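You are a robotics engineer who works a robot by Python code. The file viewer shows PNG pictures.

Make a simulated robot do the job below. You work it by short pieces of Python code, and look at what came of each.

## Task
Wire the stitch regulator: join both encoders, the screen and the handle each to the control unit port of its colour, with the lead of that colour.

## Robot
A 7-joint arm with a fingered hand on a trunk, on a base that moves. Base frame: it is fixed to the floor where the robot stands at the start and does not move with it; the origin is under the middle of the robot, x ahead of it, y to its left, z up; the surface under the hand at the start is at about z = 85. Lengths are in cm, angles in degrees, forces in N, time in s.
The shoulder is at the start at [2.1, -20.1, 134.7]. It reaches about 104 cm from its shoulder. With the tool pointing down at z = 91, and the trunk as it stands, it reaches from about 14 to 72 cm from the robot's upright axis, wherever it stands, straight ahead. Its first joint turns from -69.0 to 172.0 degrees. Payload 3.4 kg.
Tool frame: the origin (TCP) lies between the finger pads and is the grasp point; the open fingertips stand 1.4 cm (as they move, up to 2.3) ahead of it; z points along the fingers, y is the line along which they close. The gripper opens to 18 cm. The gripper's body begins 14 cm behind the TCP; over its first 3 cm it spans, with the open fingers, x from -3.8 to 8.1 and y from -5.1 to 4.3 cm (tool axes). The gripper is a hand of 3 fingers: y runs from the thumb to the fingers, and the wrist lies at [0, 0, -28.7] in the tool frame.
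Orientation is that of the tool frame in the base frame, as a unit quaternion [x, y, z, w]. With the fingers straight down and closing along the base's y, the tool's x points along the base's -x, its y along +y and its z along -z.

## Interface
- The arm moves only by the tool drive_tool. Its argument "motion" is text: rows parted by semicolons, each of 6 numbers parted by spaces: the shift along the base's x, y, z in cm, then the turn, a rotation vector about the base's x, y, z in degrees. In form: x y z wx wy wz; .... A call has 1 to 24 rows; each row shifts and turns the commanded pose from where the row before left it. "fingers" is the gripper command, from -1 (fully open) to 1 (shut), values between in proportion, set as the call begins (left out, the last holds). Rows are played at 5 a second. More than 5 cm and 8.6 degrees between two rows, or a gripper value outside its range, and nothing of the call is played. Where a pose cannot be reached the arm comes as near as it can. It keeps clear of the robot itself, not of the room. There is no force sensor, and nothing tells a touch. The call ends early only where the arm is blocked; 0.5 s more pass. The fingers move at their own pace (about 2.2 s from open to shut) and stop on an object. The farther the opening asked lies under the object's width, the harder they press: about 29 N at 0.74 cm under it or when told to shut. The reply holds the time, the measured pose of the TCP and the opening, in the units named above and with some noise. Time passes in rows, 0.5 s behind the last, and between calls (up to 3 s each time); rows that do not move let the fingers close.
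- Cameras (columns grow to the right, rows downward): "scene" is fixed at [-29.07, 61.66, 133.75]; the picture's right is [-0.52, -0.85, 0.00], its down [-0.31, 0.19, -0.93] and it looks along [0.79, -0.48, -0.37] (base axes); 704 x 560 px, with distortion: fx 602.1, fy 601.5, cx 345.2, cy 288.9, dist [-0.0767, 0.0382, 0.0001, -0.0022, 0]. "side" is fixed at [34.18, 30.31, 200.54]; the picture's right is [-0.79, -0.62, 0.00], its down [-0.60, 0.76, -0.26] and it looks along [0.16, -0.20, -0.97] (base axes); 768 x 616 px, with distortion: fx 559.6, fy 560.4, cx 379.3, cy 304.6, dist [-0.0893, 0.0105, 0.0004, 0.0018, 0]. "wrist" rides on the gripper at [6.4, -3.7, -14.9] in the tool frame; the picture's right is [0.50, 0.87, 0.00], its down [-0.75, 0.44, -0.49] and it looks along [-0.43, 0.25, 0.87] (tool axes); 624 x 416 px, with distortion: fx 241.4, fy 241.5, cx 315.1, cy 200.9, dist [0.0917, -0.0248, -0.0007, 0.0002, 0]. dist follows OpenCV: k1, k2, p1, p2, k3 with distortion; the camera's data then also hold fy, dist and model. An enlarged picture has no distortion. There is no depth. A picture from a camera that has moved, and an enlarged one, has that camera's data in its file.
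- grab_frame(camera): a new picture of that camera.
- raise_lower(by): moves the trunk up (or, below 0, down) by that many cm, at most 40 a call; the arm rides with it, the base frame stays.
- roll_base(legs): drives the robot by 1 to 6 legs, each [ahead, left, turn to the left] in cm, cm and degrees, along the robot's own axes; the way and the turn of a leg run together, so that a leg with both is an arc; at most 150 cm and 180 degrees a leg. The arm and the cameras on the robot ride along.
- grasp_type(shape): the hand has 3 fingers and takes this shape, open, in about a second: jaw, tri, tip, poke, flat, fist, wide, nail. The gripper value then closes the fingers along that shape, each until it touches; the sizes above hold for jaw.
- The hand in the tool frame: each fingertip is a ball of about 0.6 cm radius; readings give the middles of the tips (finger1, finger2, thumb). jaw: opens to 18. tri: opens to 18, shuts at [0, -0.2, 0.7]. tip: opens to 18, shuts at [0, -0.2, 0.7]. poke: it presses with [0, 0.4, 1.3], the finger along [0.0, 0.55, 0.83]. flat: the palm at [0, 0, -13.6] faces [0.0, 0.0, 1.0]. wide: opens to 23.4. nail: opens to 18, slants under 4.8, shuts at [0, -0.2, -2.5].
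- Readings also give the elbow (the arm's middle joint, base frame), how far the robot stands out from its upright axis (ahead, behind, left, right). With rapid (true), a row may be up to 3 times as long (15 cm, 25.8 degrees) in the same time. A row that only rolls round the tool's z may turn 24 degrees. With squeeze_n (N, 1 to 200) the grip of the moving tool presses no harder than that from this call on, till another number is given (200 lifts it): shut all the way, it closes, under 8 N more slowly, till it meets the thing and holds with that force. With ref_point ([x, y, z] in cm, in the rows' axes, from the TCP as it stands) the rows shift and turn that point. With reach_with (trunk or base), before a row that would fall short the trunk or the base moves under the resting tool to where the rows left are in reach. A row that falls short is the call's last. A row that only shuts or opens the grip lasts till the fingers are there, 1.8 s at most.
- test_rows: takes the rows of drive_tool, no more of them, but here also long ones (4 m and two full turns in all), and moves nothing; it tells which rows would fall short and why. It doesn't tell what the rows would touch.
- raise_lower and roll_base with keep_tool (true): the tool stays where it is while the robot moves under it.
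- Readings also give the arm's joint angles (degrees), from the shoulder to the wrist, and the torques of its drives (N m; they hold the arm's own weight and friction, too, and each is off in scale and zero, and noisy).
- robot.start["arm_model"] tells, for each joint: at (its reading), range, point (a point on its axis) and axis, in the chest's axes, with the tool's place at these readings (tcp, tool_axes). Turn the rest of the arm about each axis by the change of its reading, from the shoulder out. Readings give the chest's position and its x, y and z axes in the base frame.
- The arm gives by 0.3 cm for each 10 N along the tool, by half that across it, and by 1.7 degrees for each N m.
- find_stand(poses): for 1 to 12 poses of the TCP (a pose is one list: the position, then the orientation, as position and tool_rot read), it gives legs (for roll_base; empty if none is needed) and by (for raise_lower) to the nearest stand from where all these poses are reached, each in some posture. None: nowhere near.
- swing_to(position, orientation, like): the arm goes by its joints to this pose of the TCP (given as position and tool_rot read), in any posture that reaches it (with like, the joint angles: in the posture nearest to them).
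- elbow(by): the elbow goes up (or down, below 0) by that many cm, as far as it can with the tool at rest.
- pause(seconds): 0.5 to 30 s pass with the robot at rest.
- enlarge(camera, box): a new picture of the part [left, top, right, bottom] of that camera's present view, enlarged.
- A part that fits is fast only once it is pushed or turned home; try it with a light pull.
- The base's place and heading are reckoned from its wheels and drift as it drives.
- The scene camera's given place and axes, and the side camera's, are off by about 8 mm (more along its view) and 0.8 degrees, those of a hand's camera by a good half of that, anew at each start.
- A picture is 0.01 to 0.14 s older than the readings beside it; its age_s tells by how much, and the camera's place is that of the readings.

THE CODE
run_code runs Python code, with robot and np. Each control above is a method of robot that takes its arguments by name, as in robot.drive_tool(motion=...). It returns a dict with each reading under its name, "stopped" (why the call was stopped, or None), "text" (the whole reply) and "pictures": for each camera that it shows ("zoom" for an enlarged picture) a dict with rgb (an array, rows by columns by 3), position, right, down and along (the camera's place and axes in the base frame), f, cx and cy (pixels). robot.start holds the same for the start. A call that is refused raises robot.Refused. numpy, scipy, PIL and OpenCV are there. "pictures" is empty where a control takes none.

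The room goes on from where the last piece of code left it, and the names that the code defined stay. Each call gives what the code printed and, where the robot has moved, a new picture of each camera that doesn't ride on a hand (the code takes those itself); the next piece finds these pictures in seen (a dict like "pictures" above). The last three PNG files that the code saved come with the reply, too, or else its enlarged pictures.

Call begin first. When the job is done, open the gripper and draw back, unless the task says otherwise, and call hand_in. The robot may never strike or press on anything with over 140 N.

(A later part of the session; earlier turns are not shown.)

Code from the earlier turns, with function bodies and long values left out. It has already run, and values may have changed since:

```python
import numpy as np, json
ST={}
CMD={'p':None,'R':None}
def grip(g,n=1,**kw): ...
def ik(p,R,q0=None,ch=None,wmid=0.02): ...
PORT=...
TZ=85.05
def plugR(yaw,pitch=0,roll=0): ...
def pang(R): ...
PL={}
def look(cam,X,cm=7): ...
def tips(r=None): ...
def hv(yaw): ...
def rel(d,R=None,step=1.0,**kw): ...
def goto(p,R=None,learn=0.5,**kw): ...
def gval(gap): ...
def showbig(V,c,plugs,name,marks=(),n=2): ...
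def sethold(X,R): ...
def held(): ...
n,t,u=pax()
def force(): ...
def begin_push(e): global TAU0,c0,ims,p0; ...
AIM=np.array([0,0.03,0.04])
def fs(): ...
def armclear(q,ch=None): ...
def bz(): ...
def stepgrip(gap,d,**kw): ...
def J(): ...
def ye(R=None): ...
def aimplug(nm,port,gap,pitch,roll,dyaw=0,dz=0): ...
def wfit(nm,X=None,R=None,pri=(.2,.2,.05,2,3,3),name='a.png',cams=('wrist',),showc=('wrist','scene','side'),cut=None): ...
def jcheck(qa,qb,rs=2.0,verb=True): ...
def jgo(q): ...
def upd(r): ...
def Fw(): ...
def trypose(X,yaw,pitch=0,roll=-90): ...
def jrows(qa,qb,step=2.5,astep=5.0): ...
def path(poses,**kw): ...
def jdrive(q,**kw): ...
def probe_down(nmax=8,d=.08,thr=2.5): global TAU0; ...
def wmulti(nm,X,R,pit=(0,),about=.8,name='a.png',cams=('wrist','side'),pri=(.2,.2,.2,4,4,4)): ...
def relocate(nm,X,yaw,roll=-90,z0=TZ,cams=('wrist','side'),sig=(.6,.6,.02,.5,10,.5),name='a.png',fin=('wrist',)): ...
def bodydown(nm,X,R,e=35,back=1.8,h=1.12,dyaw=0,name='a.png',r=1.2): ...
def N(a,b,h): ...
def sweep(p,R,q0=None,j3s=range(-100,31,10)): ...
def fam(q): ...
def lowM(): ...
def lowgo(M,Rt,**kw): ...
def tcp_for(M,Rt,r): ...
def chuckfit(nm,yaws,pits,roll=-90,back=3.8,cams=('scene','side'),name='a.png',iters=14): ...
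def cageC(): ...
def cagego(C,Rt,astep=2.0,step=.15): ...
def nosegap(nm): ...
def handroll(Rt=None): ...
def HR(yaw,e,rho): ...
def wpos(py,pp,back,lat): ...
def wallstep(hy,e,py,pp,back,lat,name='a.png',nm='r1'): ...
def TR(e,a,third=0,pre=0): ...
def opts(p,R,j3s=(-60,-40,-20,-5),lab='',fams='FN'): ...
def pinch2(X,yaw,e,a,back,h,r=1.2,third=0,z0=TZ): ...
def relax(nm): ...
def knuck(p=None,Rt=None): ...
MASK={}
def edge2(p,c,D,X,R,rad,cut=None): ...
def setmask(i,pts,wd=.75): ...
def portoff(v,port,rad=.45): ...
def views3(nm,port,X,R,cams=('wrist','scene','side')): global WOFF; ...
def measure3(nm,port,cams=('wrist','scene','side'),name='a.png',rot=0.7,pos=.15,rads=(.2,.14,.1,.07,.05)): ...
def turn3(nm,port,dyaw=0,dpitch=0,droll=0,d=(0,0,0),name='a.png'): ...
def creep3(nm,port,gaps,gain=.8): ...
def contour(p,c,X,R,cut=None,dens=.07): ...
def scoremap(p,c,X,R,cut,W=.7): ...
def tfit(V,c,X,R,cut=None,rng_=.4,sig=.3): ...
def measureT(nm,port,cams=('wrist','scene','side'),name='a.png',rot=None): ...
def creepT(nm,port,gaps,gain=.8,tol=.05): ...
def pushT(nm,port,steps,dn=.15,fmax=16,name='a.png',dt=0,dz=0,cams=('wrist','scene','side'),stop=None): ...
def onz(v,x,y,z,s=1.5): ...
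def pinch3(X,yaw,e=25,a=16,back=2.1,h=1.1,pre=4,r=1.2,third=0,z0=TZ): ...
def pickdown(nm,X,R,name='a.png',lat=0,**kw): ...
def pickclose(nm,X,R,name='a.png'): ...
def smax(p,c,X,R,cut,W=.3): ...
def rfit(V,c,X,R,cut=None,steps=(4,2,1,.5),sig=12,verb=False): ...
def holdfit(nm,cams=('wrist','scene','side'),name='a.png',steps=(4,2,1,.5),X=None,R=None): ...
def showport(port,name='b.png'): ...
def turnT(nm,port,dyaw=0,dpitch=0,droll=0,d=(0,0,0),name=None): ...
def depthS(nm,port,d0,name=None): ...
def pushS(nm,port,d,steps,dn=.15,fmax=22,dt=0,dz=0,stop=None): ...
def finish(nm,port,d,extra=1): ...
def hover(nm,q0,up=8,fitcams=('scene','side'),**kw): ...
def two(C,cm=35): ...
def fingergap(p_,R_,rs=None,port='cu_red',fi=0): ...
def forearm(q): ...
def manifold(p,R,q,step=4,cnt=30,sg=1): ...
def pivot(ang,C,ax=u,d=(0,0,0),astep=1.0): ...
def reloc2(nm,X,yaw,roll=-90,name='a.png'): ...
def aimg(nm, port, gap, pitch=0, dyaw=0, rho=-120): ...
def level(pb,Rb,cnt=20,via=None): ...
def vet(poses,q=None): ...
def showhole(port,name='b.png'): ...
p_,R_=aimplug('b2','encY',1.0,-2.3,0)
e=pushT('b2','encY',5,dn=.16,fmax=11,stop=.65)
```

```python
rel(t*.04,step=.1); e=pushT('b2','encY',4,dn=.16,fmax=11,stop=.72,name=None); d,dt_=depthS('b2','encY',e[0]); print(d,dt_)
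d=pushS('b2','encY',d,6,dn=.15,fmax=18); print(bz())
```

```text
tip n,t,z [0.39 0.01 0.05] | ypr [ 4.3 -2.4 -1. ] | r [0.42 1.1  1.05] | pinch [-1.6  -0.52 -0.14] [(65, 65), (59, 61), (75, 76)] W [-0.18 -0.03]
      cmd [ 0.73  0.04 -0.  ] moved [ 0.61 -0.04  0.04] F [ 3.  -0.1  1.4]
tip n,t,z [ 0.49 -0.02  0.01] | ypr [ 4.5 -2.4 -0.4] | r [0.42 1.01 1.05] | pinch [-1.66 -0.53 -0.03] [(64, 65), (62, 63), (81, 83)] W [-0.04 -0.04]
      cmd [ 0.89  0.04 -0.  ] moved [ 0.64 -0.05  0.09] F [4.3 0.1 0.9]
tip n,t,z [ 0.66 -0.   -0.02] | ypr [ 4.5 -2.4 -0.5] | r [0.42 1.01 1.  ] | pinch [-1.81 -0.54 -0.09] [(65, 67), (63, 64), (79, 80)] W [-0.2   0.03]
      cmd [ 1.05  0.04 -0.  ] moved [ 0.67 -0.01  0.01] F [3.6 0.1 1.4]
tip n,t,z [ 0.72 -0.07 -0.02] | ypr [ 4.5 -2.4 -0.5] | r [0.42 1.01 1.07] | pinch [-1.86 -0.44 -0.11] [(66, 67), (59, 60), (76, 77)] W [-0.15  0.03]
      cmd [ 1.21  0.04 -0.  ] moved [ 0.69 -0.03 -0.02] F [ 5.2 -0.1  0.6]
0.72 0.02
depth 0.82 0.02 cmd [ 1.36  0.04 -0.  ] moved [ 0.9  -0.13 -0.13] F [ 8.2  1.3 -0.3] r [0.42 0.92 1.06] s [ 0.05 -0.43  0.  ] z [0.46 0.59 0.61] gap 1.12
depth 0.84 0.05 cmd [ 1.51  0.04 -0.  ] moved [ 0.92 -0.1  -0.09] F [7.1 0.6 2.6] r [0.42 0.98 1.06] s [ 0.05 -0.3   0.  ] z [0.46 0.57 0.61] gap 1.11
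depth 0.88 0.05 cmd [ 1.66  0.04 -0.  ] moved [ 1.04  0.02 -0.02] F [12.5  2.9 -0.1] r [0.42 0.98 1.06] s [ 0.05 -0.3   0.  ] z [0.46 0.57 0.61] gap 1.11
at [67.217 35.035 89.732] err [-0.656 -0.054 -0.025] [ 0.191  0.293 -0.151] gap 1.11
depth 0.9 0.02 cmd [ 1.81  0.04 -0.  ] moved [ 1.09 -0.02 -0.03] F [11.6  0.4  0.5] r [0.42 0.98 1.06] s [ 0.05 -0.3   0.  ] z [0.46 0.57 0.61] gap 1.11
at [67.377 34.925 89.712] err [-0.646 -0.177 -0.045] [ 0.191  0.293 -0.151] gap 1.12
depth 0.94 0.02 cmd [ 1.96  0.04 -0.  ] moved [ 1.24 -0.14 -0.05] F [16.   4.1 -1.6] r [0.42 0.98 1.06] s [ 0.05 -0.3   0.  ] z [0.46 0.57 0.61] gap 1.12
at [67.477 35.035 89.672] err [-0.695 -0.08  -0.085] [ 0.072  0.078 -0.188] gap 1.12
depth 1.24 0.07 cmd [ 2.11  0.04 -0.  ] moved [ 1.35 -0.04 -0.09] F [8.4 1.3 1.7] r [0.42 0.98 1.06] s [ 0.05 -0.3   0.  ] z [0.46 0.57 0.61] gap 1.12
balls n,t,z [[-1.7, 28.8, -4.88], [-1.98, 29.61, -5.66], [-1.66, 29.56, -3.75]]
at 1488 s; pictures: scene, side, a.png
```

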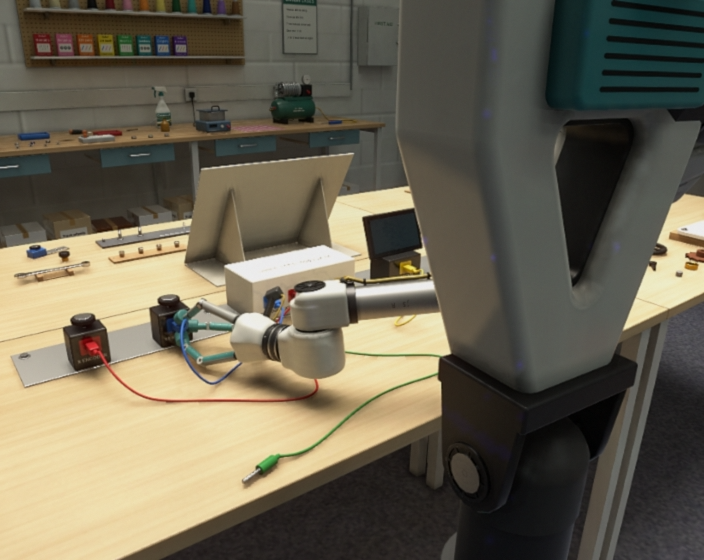

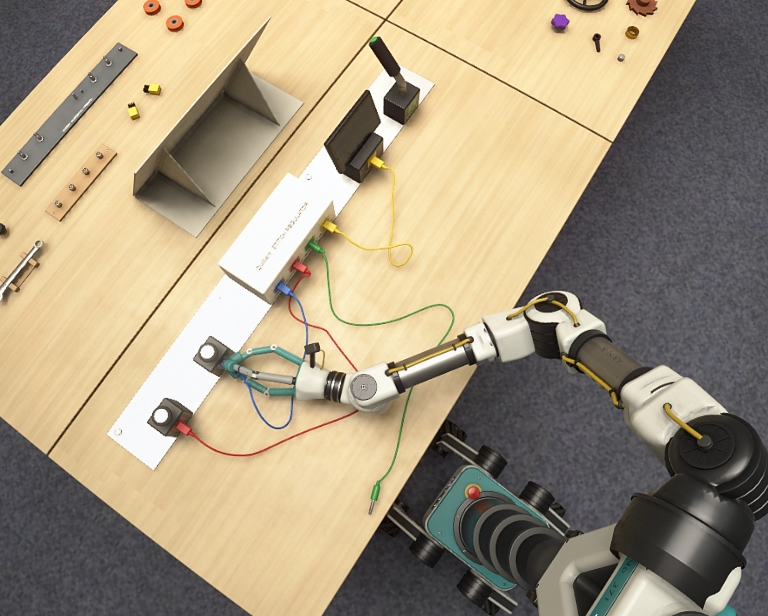

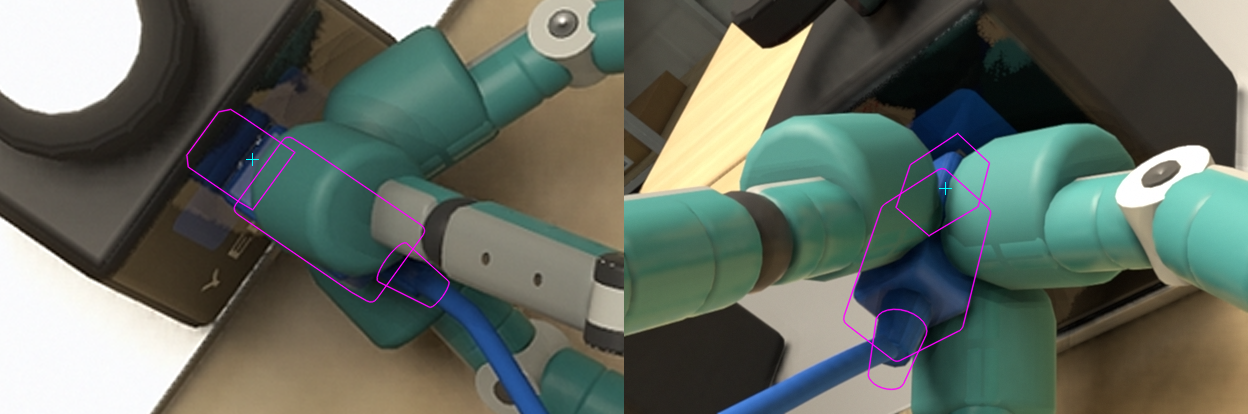

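```python
d=finish('b2','encY',1.3,extra=1); print(bz())
```

```text
at [67.607 34.965 89.592] err [-0.705 -0.163 -0.165] [ 0.049  0.205 -0.095] gap 1.13
depth 1.04 [12.9  2.4  1.7] lag 0.78
unloaded 1.22 [-1.3 -0.4  3.7] r [0.38 1.02 1.06] s [ 0.1  -0.43  0.  ] z [0.51 0.68 0.61] gap 1.12
pulled 1.22 [-8.  -1.4  4.3] lag -0.14
balls n,t,z [[-1.62, 28.76, -4.65], [-1.86, 29.56, -5.69], [-1.65, 29.54, -3.65]]
at 1492 s; pictures: scene, side, b.png
```

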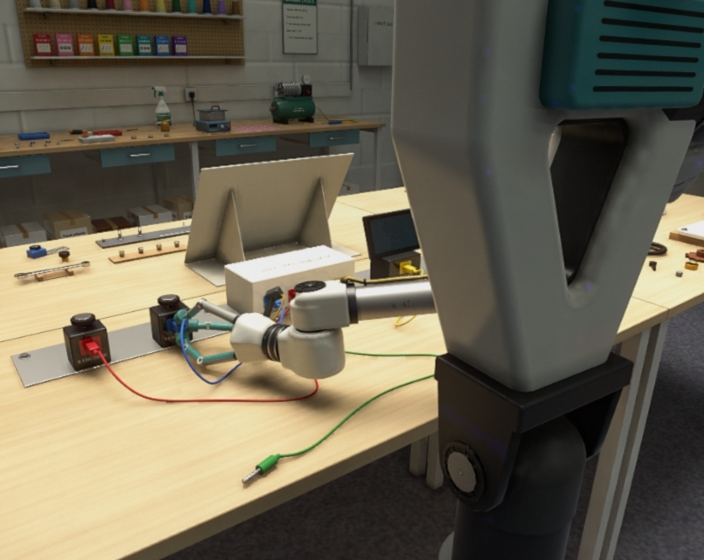

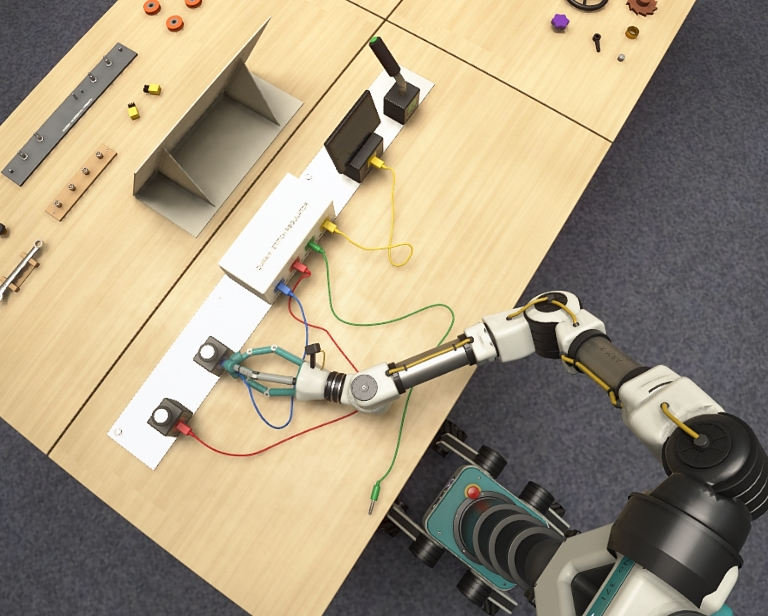

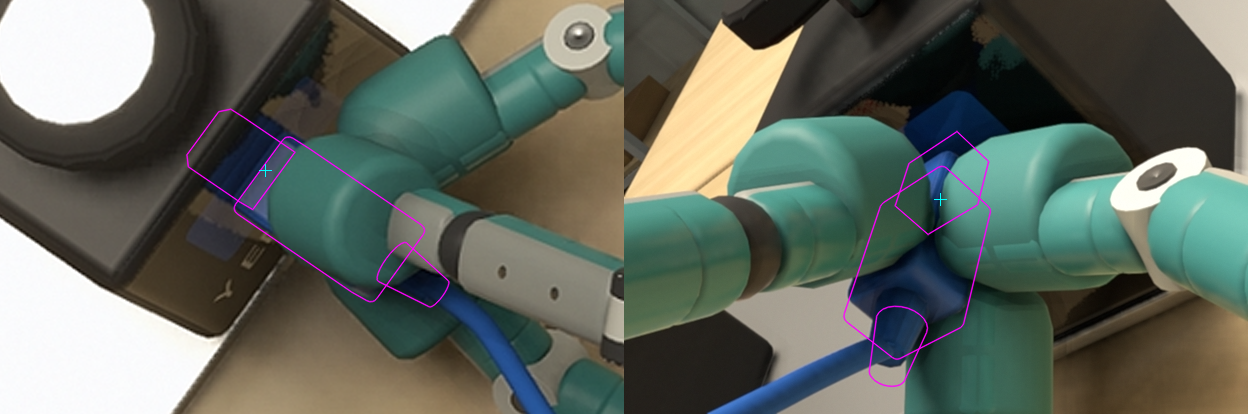

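```python
stepgrip(2.1,u*.12-n*.2,squeeze_n=10); grip(gval(2.1),3); print(knuck())
zt=ST['R'].apply([0,0,1]); zt[2]=0; zt/=np.linalg.norm(zt); rel(-zt*2.5,step=.4); print(force(),knuck())
print(depthS('b2','encY',1.3)); V=[look(k_,PORT['encY']-n*1,6) for k_ in ('wrist','scene','side')]; showbig(V,'b',[(PORT['encY'],plugR(5,0,0))],'a.png')
```

```text
r [0.9  1.5  1.44] s [ 0.04 -0.51 -0.03] z [0.57 0.56 0.68] gap 1.88 [-1.5 -1.1  0.6]
    balls n,t,z [[-1.82, 28.35, -4.79], [-2.5, 29.73, -5.98], [-1.98, 29.68, -3.2]]
gap 1.9 tips [[1.38, 0.83, 0.66], [-1.41, 1.07, 0.78], [0.02, -1.61, 0.71]] pos [np.float64(67.12730188292566), np.float64(34.924973731497914), np.float64(89.83218419034485)]
[ 3.44  0.31 10.93]
[-4.9 -3.7  1. ] [ 3.57  0.49 11.16]
(np.float64(1.28), np.float64(0.02))
at 1496 s; pictures: scene, side, a.png
```

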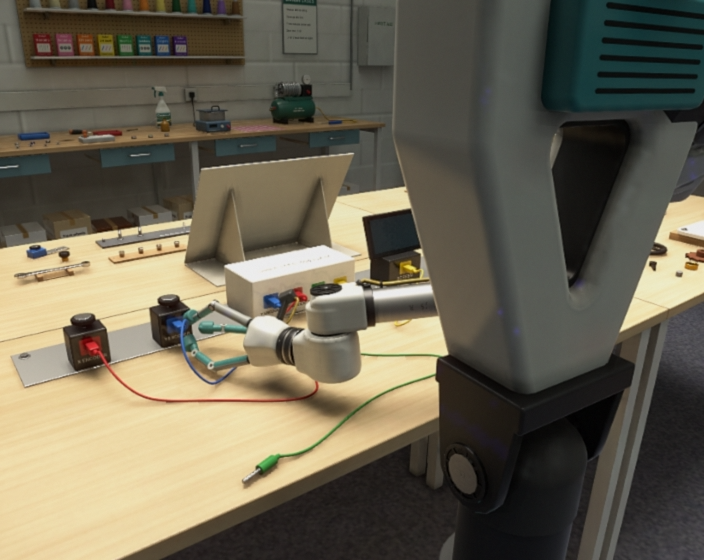

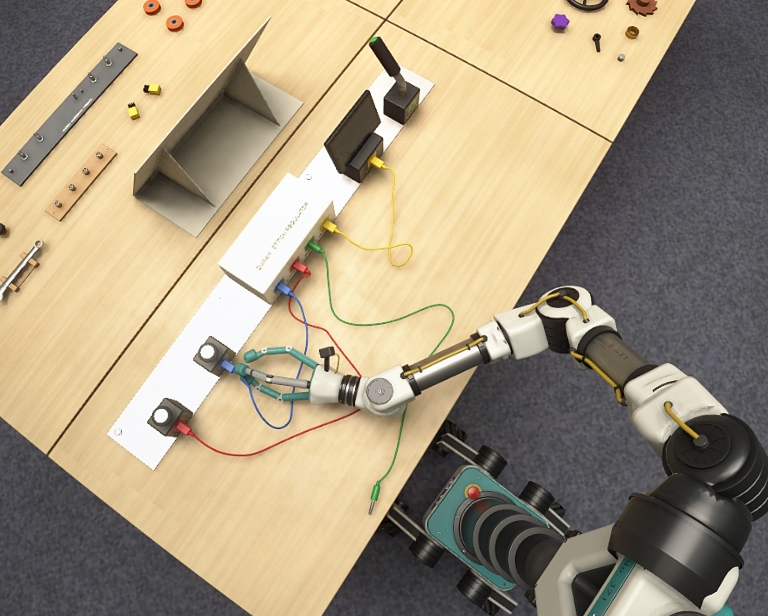

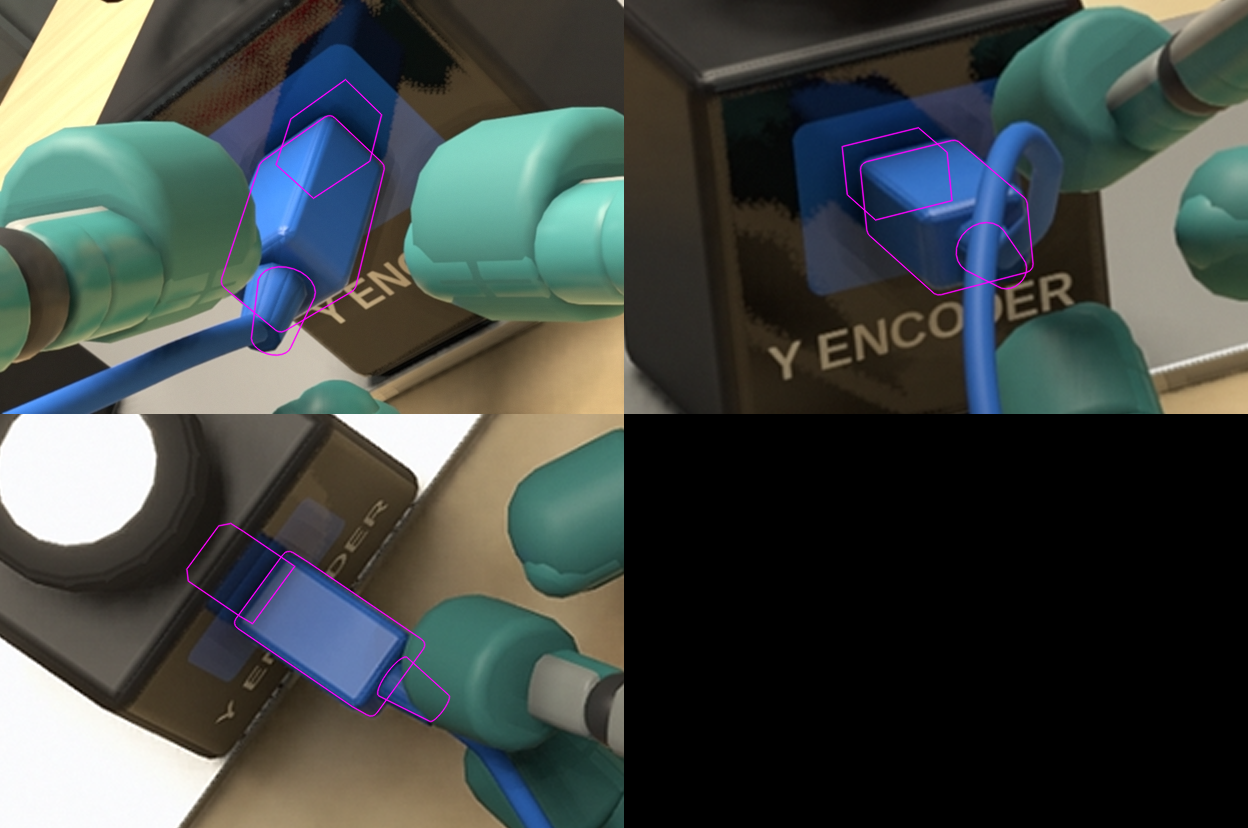

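```python
rel(-n*1.5-t*2+u*.6,step=.5); rel(-n*1.5-t*2+u*2,step=.7); rel(-n*2+u*10,step=2); print(J().round(),ye(),handroll())
two(N(-9,24,3),35)
```

```text
[ 43.  42. -71. 120. 156.  46.  62.] [25.4  7.2] -16.5
at 1500 s; pictures: scene, side, a.png
```

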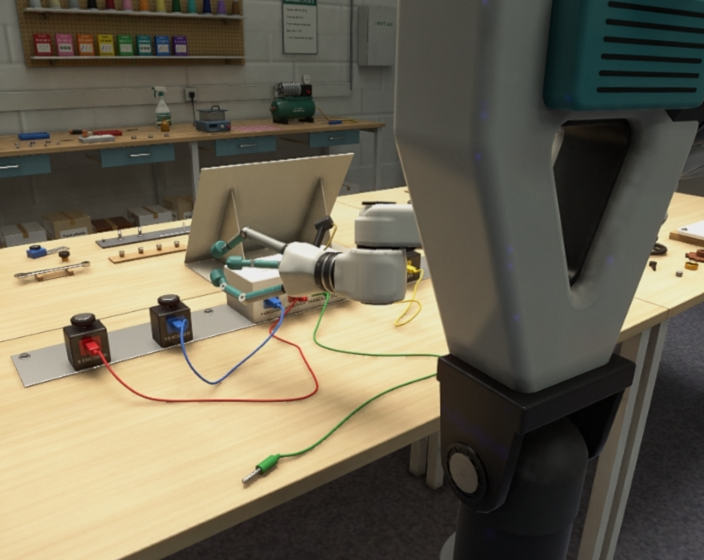

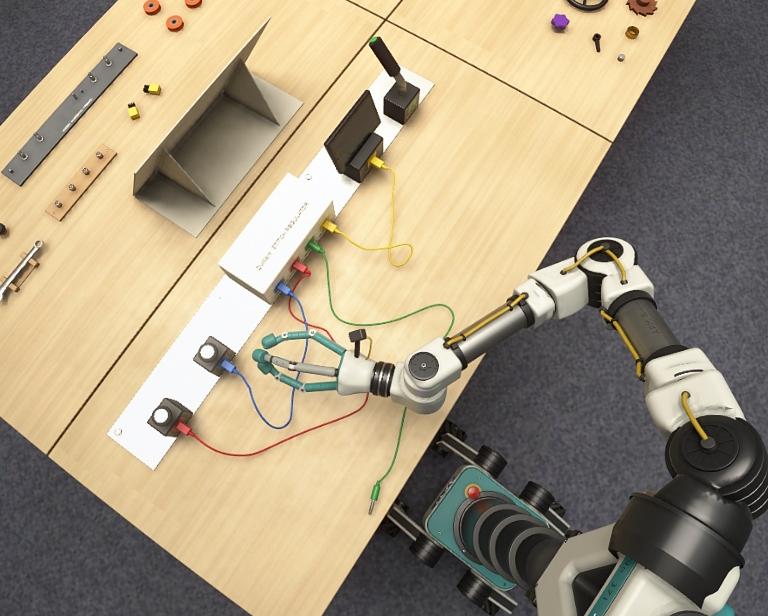

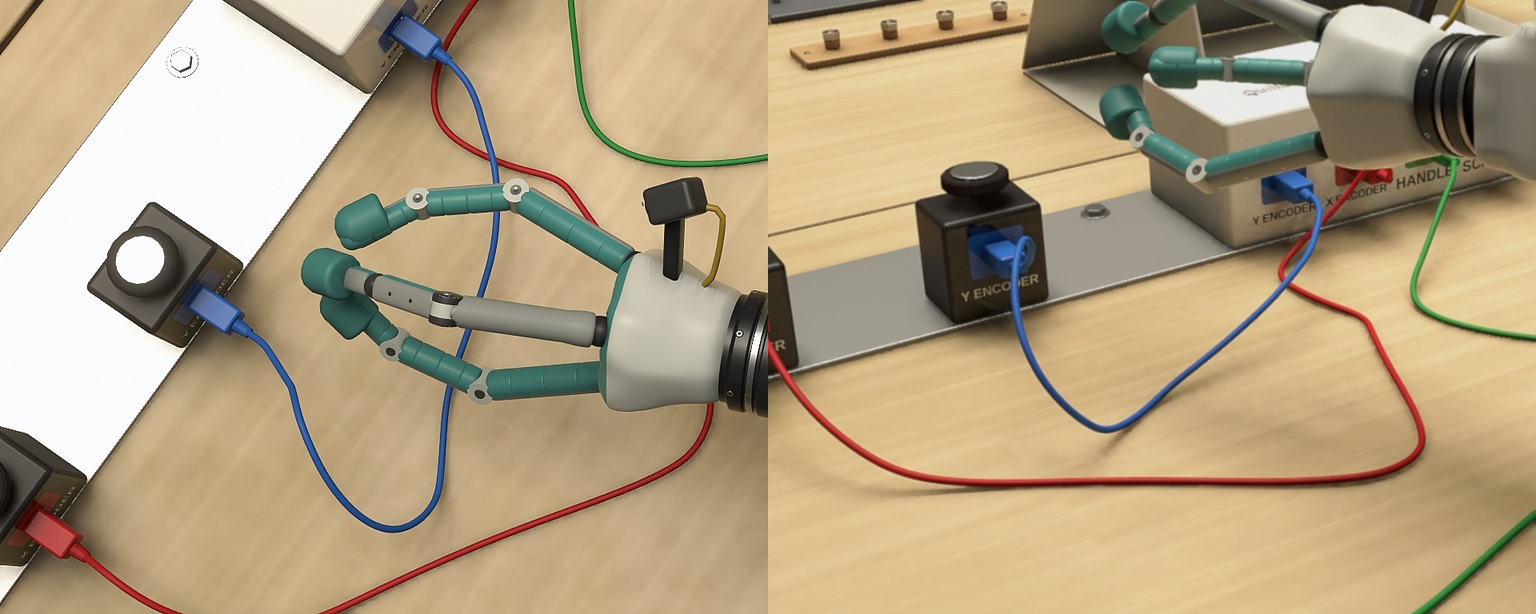

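```python
grip(gval(2.3),3,squeeze_n=10); AIM[:]=0
X,R=PL['g2']; Xg=np.r_[X[:2],TZ+.69]; print(Xg,pang(R)); KG=dict(e=25,a=0,pre=0,back=2.05,h=1.0)
P,Rt=pinch3(Xg,112,**KG); q,e=ik(P+u*12,Rt,[20,33,-41,120,98,-74,-2],wmid=0); print(q.round(),e); jcheck(J(),q)
qm=(J()+q)/2; jcheck(J(),qm); jcheck(qm,q)
```

```text
gap 2.23 tips [[1.51, 0.91, 0.64], [-1.49, 0.99, 0.78], [0.0, -1.81, 0.88]] pos [np.float64(60.16730188292566), np.float64(29.56497373149791), np.float64(102.79218419034484)]
[29.156 38.117 85.74 ] [112.078  -1.018  -0.069]
[ 20.  37. -38. 124.  99. -74.   3.] 4.007029400302851e-14
to [30. 36. 99.] [112.  25.] dev 16.9 sink 0.0 hand clear 12.0 arm clear 16.8 nmax 62.4
to [ 44.  44. 114.] [ 76.9 -10. ] dev 4.2 sink 0.0 hand clear 13.2 arm clear 16.8 nmax 62.4
to [30. 36. 99.] [112.  25.] dev 3.9 sink 0.0 hand clear 12.0 arm clear 18.7 nmax 47.6
at 1501 s; pictures: scene, side
```

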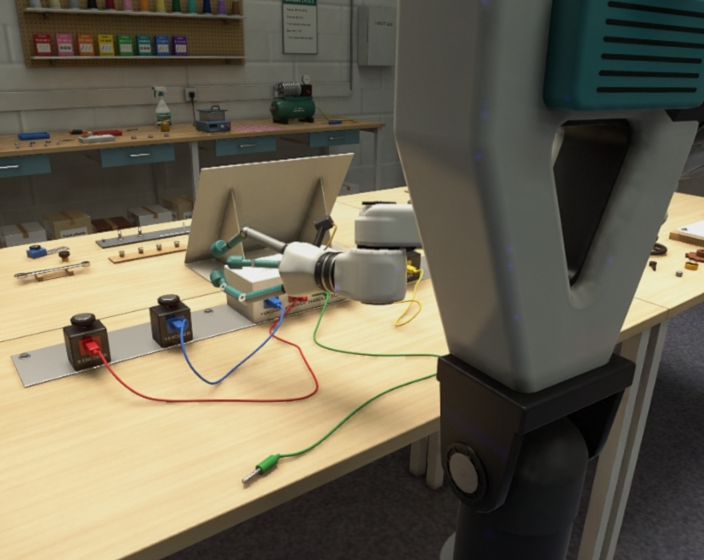

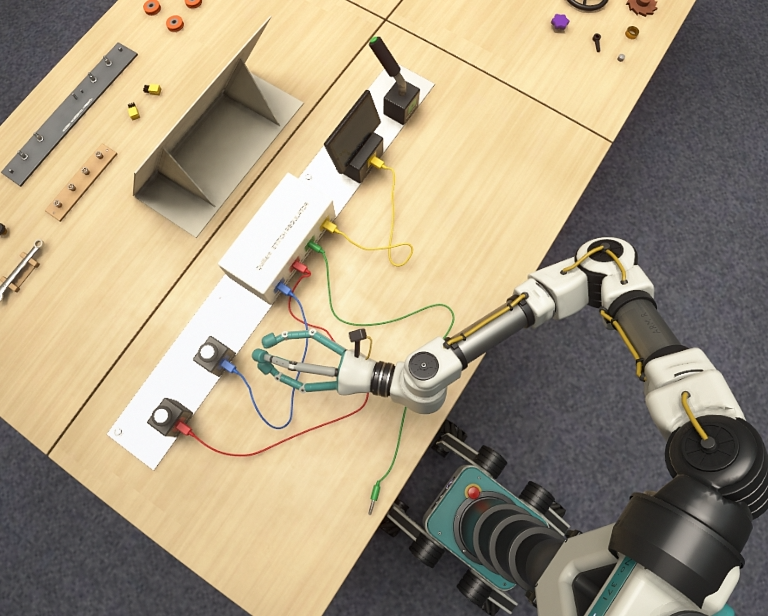

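```python
jgo(qm); jgo(q); Lg=np.cross(u,hv(112)); P,Rt=pinch3(Xg-Lg*.15,112,**KG); goto(P+u*2.4,Rt,step=1.2); goto(P+u*1.3,Rt,step=.4); print(J().round(),'c %.1f'%armclear(J()))
X,R=wfit('g2',Xg,plugR(112,0,0),pri=(.3,.3,.1,1,1,1),cams=('wrist',))
```

```text
swing [np.float64(43.95730188292567), np.float64(43.96497373149791), np.float64(113.74218419034484)] [32.8, 39.5, -56.4, 122.3, 126.2, -12.0, 34.0] None
swing [np.float64(30.077301882925664), np.float64(35.83497373149792), np.float64(98.94218419034485)] [20.7, 36.6, -39.0, 124.6, 97.9, -72.6, 4.5] None
[ 17.  33. -43. 112.  95. -71. -10.] c 10.2
front [-40.05  35.14   0.95] ypr [112.   -0.5   0.1] n [83] | balls [[-0.9, -0.11, 3.62], [-1.84, -1.69, 1.25], [-1.8, 1.48, 1.09]] h [4.58 2.2  2.06]
at 1509 s; pictures: scene, side, a.png
```

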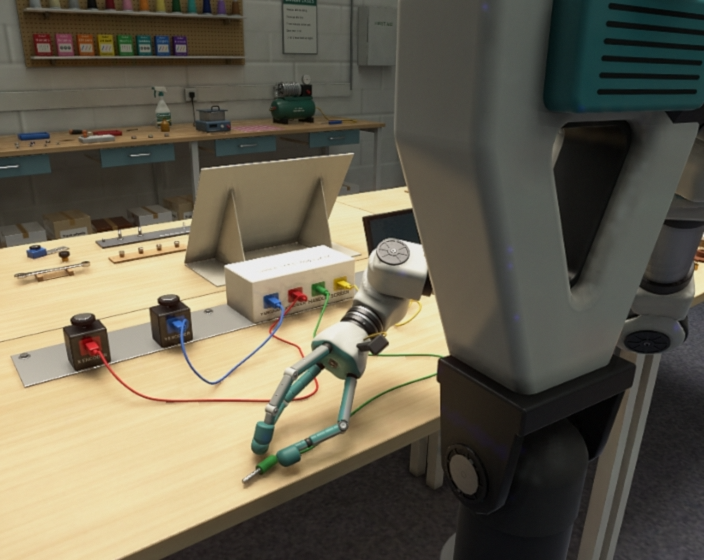

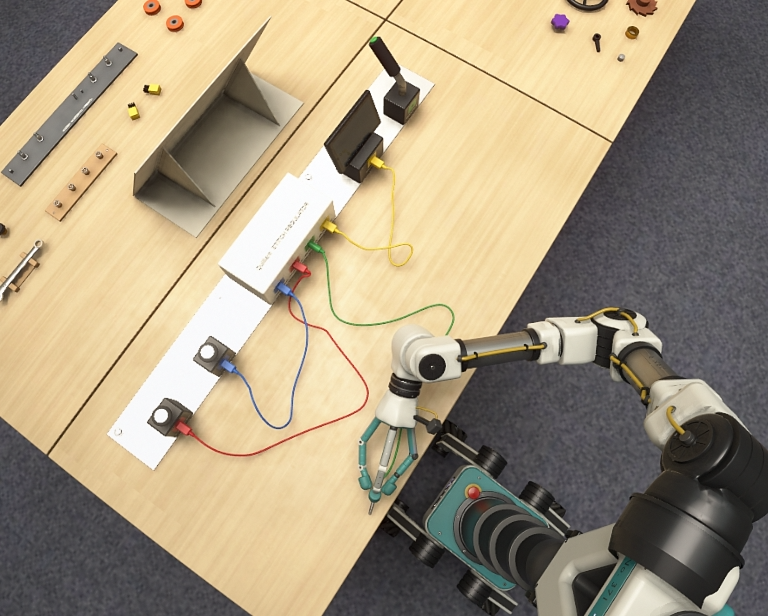

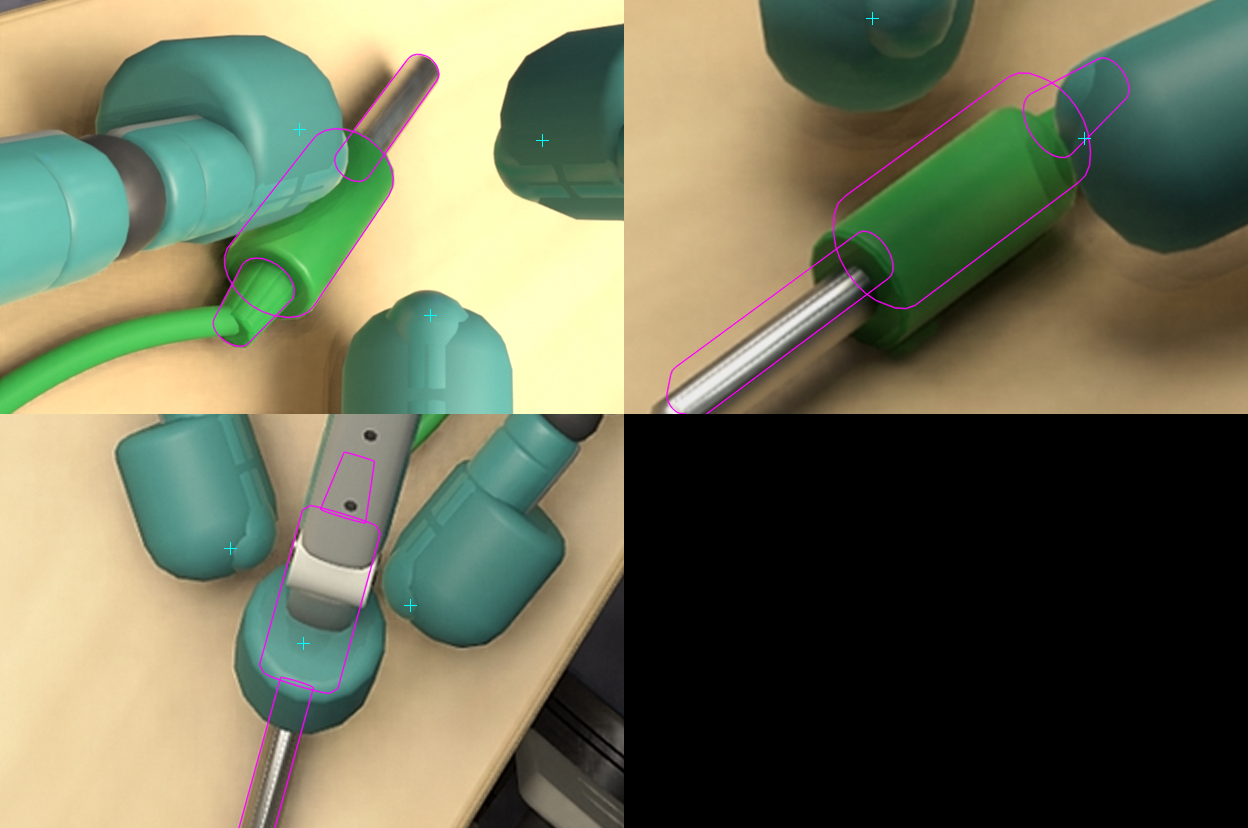

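```python
rel(-hv(112)*.2-u*.9,step=.2); grip(gval(2.05),3); TAU0=np.array(ST['r']['joint torques'])
for i in range(3):
    rel(-u*.17,step=.085); X,R=wfit('g2',X,R,pri=(.3,.3,.1,1,1,1),cams=('wrist',),name='a.png' if i==2 else None); print('   ',force(),fs(),round(CMD['p'][2]-ST['p'][2],2))
```

```text
gap 2.02 tips [[1.51, 0.91, 0.64], [-1.44, 0.84, 0.83], [0.03, -1.68, 0.76]] pos [np.float64(30.327301882925664), np.float64(35.83497373149792), np.float64(87.33218419034485)]
front [-40.15  35.21   0.91] ypr [112.   -0.3   0.3] n [89] | balls [[-1.15, -0.22, 2.59], [-2.06, -1.66, 0.17], [-2.13, 1.26, 0.19]] h [3.51 1.08 1.12]
    [ 1.4  1.3 -1. ] r [1.76 1.67 1.68] s [ 0.03 -0.01  0.03] z [0.64 0.83 0.76] gap 2.02 -0.1
front [-40.13  35.21   0.89] ypr [112.1  -0.2   0.6] n [92] | balls [[-1.12, -0.15, 2.52], [-2.03, -1.59, 0.11], [-2.1, 1.32, 0.11]] h [3.41 0.98 1.02]
    [ 2.1  1.7 -1. ] r [1.76 1.67 1.68] s [ 0.03 -0.01  0.03] z [0.64 0.83 0.76] gap 2.02 -0.17
front [-40.12  35.26   0.98] ypr [112.3   0.2   0.9] n [96] | balls [[-1.12, -0.17, 2.08], [-2.06, -1.63, -0.31], [-2.12, 1.29, -0.32]] h [3.06 0.63 0.67]
    [-0.6 -0.7 -0.2] r [1.76 1.67 1.68] s [ 0.03 -0.01  0.03] z [0.64 0.83 0.76] gap 2.05 0.01
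at 1514 s; pictures: scene, side, a.png
```

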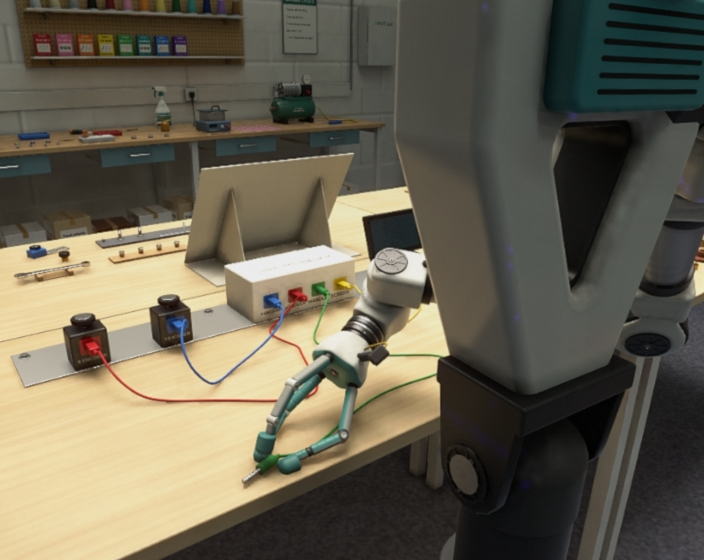

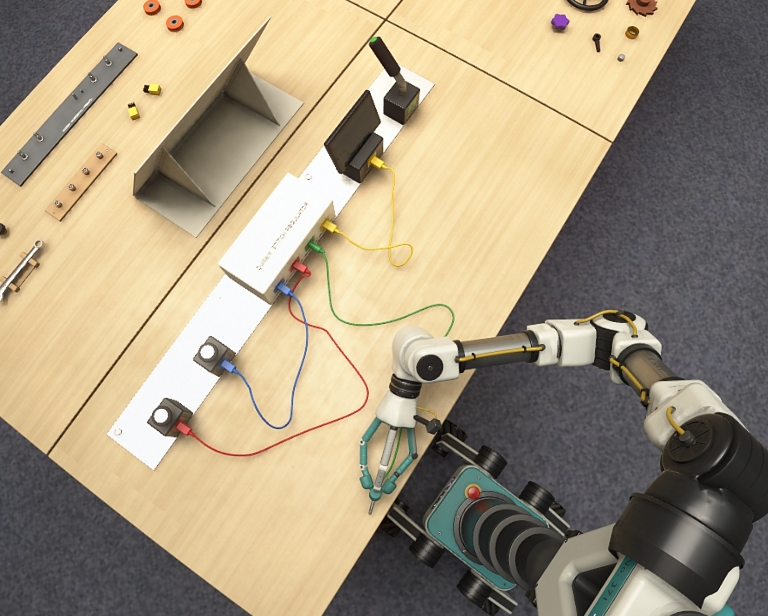

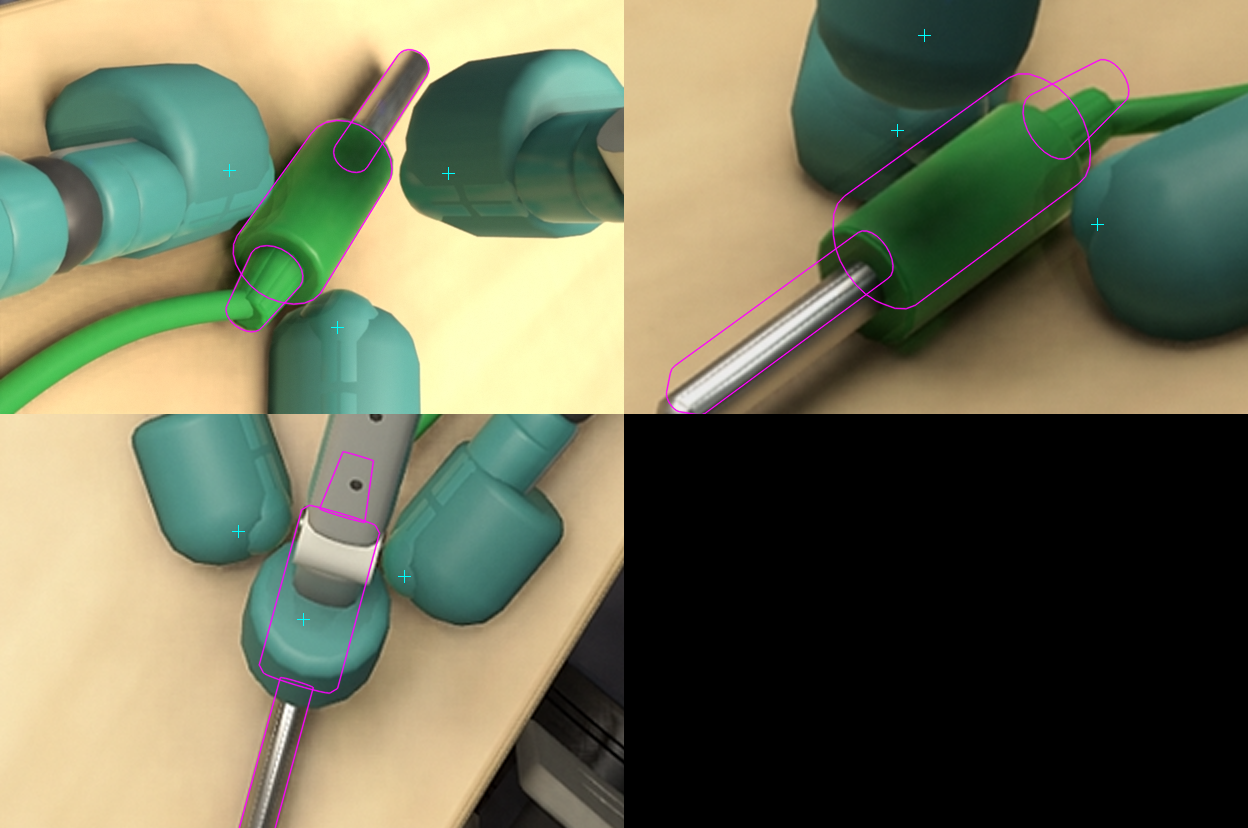

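```python
rel(-u*.12+Lg*.05,step=.1); print(force(),round(CMD['p'][2]-ST['p'][2],2),(tips()[:,2]-TZ).round(2))
stepgrip(0.9,-u*.12,squeeze_n=5); grip(gval(.9),6); print(force(),round(CMD['p'][2]-ST['p'][2],2))
sethold(X-u*.1,R); rel(u*1.1,step=.25); print(fs())
X,R=holdfit('g2',steps=(2,1,.5))
```

```text
[ 0.6  2.4 -3.2] -0.08 [3.03 0.77 0.64]
r [0.68 1.18 1.29] s [ 0.01 -0.27  0.06] z [0.51 0.7  0.68] gap 1.13 [ 0.   1.1 -0.4]
    balls n,t,z [[-39.48, 33.66, -7.32], [-38.3, 33.74, -8.34], [-40.47, 32.95, -8.55]]
gap 1.1 tips [[0.52, 0.37, 0.56], [-1.02, 0.73, 0.69], [0.06, -1.29, 0.68]] pos [np.float64(30.257301882925663), np.float64(35.71497373149791), np.float64(86.63218419034484)]
[ 0.7  0.9 -1.1] -0.08
r [0.64 1.25 1.29] s [ 0.06 -0.12  0.06] z [0.56 0.69 0.68] gap 1.10
score 104.4 -> 142.2 [0. 3. 0.] 33
front [-40.22  35.56   1.71] ypr [112.3  -2.8   0.9] [(49, 84), (126, 130), (149, 153)] balls [[-2.08, -0.14, 1.16], [-2.4, -1.24, 0.06], [-2.43, 1.05, -0.05]] tool vs plug: toward W -0.4, toward T -22.3
at 1518 s; pictures: scene, side, a.png
```

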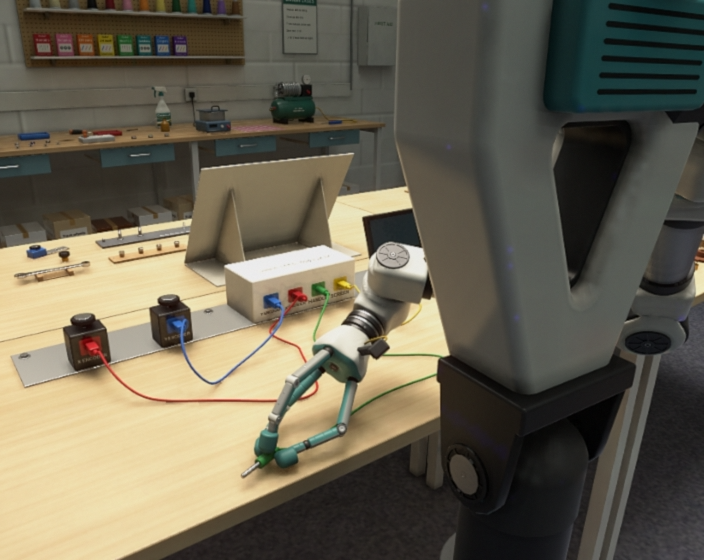

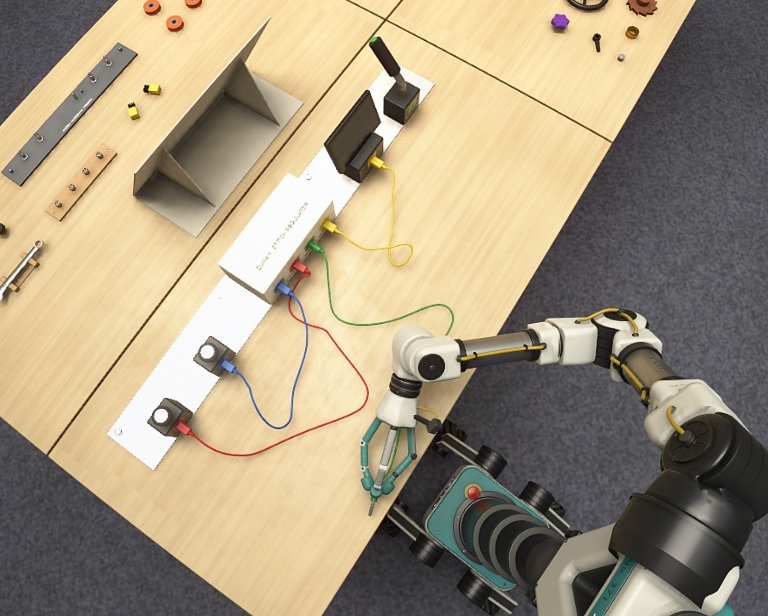

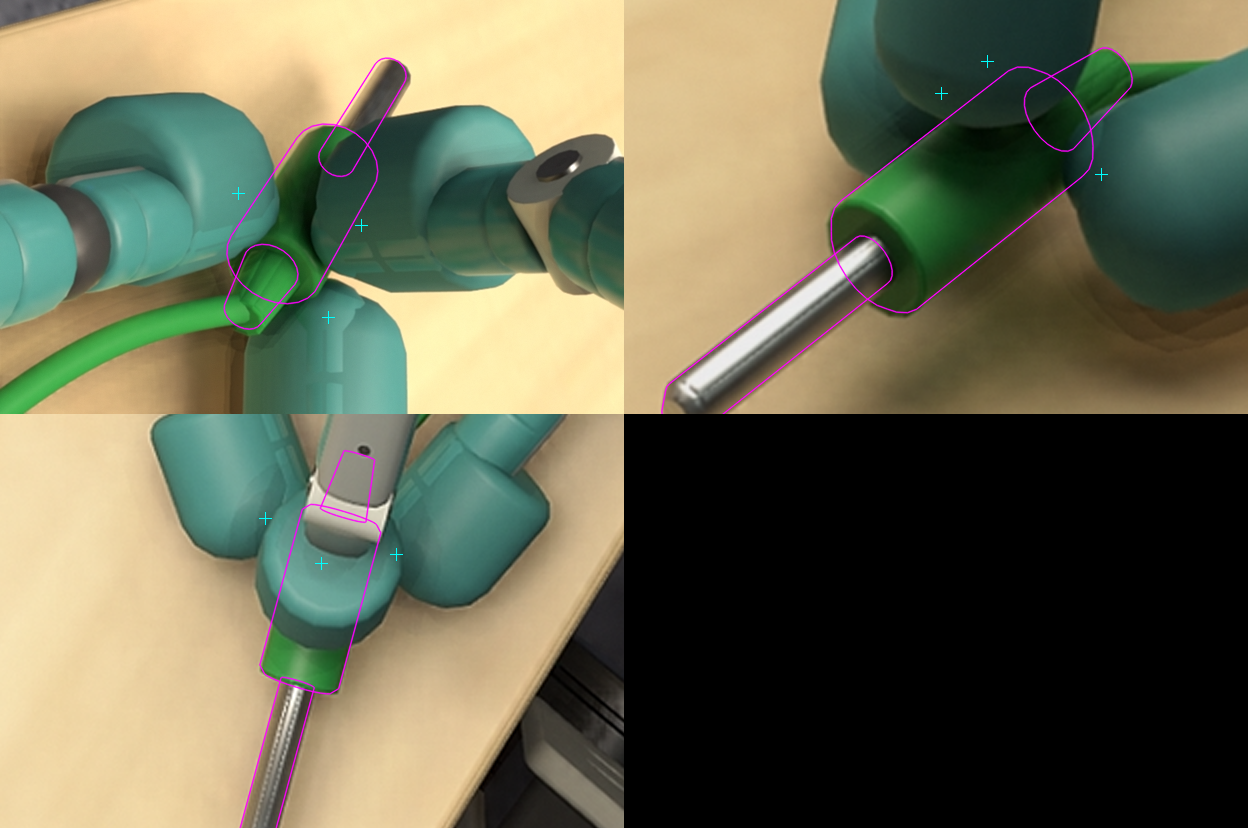

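```python
def wrel(nm):
    X,R=held(); X,R=wfit(nm,X,R,pri=(.2,.2,.2,1,4,4),cams=('wrist',),name=None); print('   ',fs())
wrel('g2')
for i in range(2): upd(robot.pause(seconds=5)); wrel('g2')
X,R=holdfit('g2',steps=(1,.5))
```

```text
front [-40.18  35.44   1.83] ypr [112.3  -2.5   1. ] n [49] | balls [[-1.93, -0.14, 1.05], [-2.26, -1.24, -0.04], [-2.3, 1.05, -0.15]] h [2.97 1.87 1.8 ]
    r [0.64 1.25 1.29] s [ 0.06 -0.12  0.06] z [0.56 0.69 0.68] gap 1.10
front [-40.18  35.46   1.81] ypr [112.4  -2.    0.9] n [50] | balls [[-1.96, -0.1, 1.08], [-2.23, -1.22, -0.05], [-2.32, 1.05, -0.11]] h [2.96 1.82 1.8 ]
    r [0.62 1.24 1.29] s [ 0.02 -0.09  0.06] z [0.56 0.77 0.68] gap 1.05
front [-40.18  35.46   1.81] ypr [112.5  -2.    0.9] n [50] | balls [[-1.96, -0.1, 1.08], [-2.23, -1.22, -0.06], [-2.32, 1.05, -0.11]] h [2.96 1.82 1.8 ]
    r [0.62 1.24 1.29] s [ 0.02 -0.09  0.06] z [0.56 0.77 0.68] gap 1.05
score 152.3 -> 156.5 [ 0.  -1.5  0.5] 24
front [-40.22  35.59   1.71] ypr [112.8  -1.3   0.9] [(61, 88), (123, 129), (147, 155)] balls [[-2.08, -0.08, 1.2], [-2.36, -1.2, 0.07], [-2.45, 1.07, 0.02]] tool vs plug: toward W -0.9, toward T -23.8
at 1528 s; pictures: scene, side, a.png
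```

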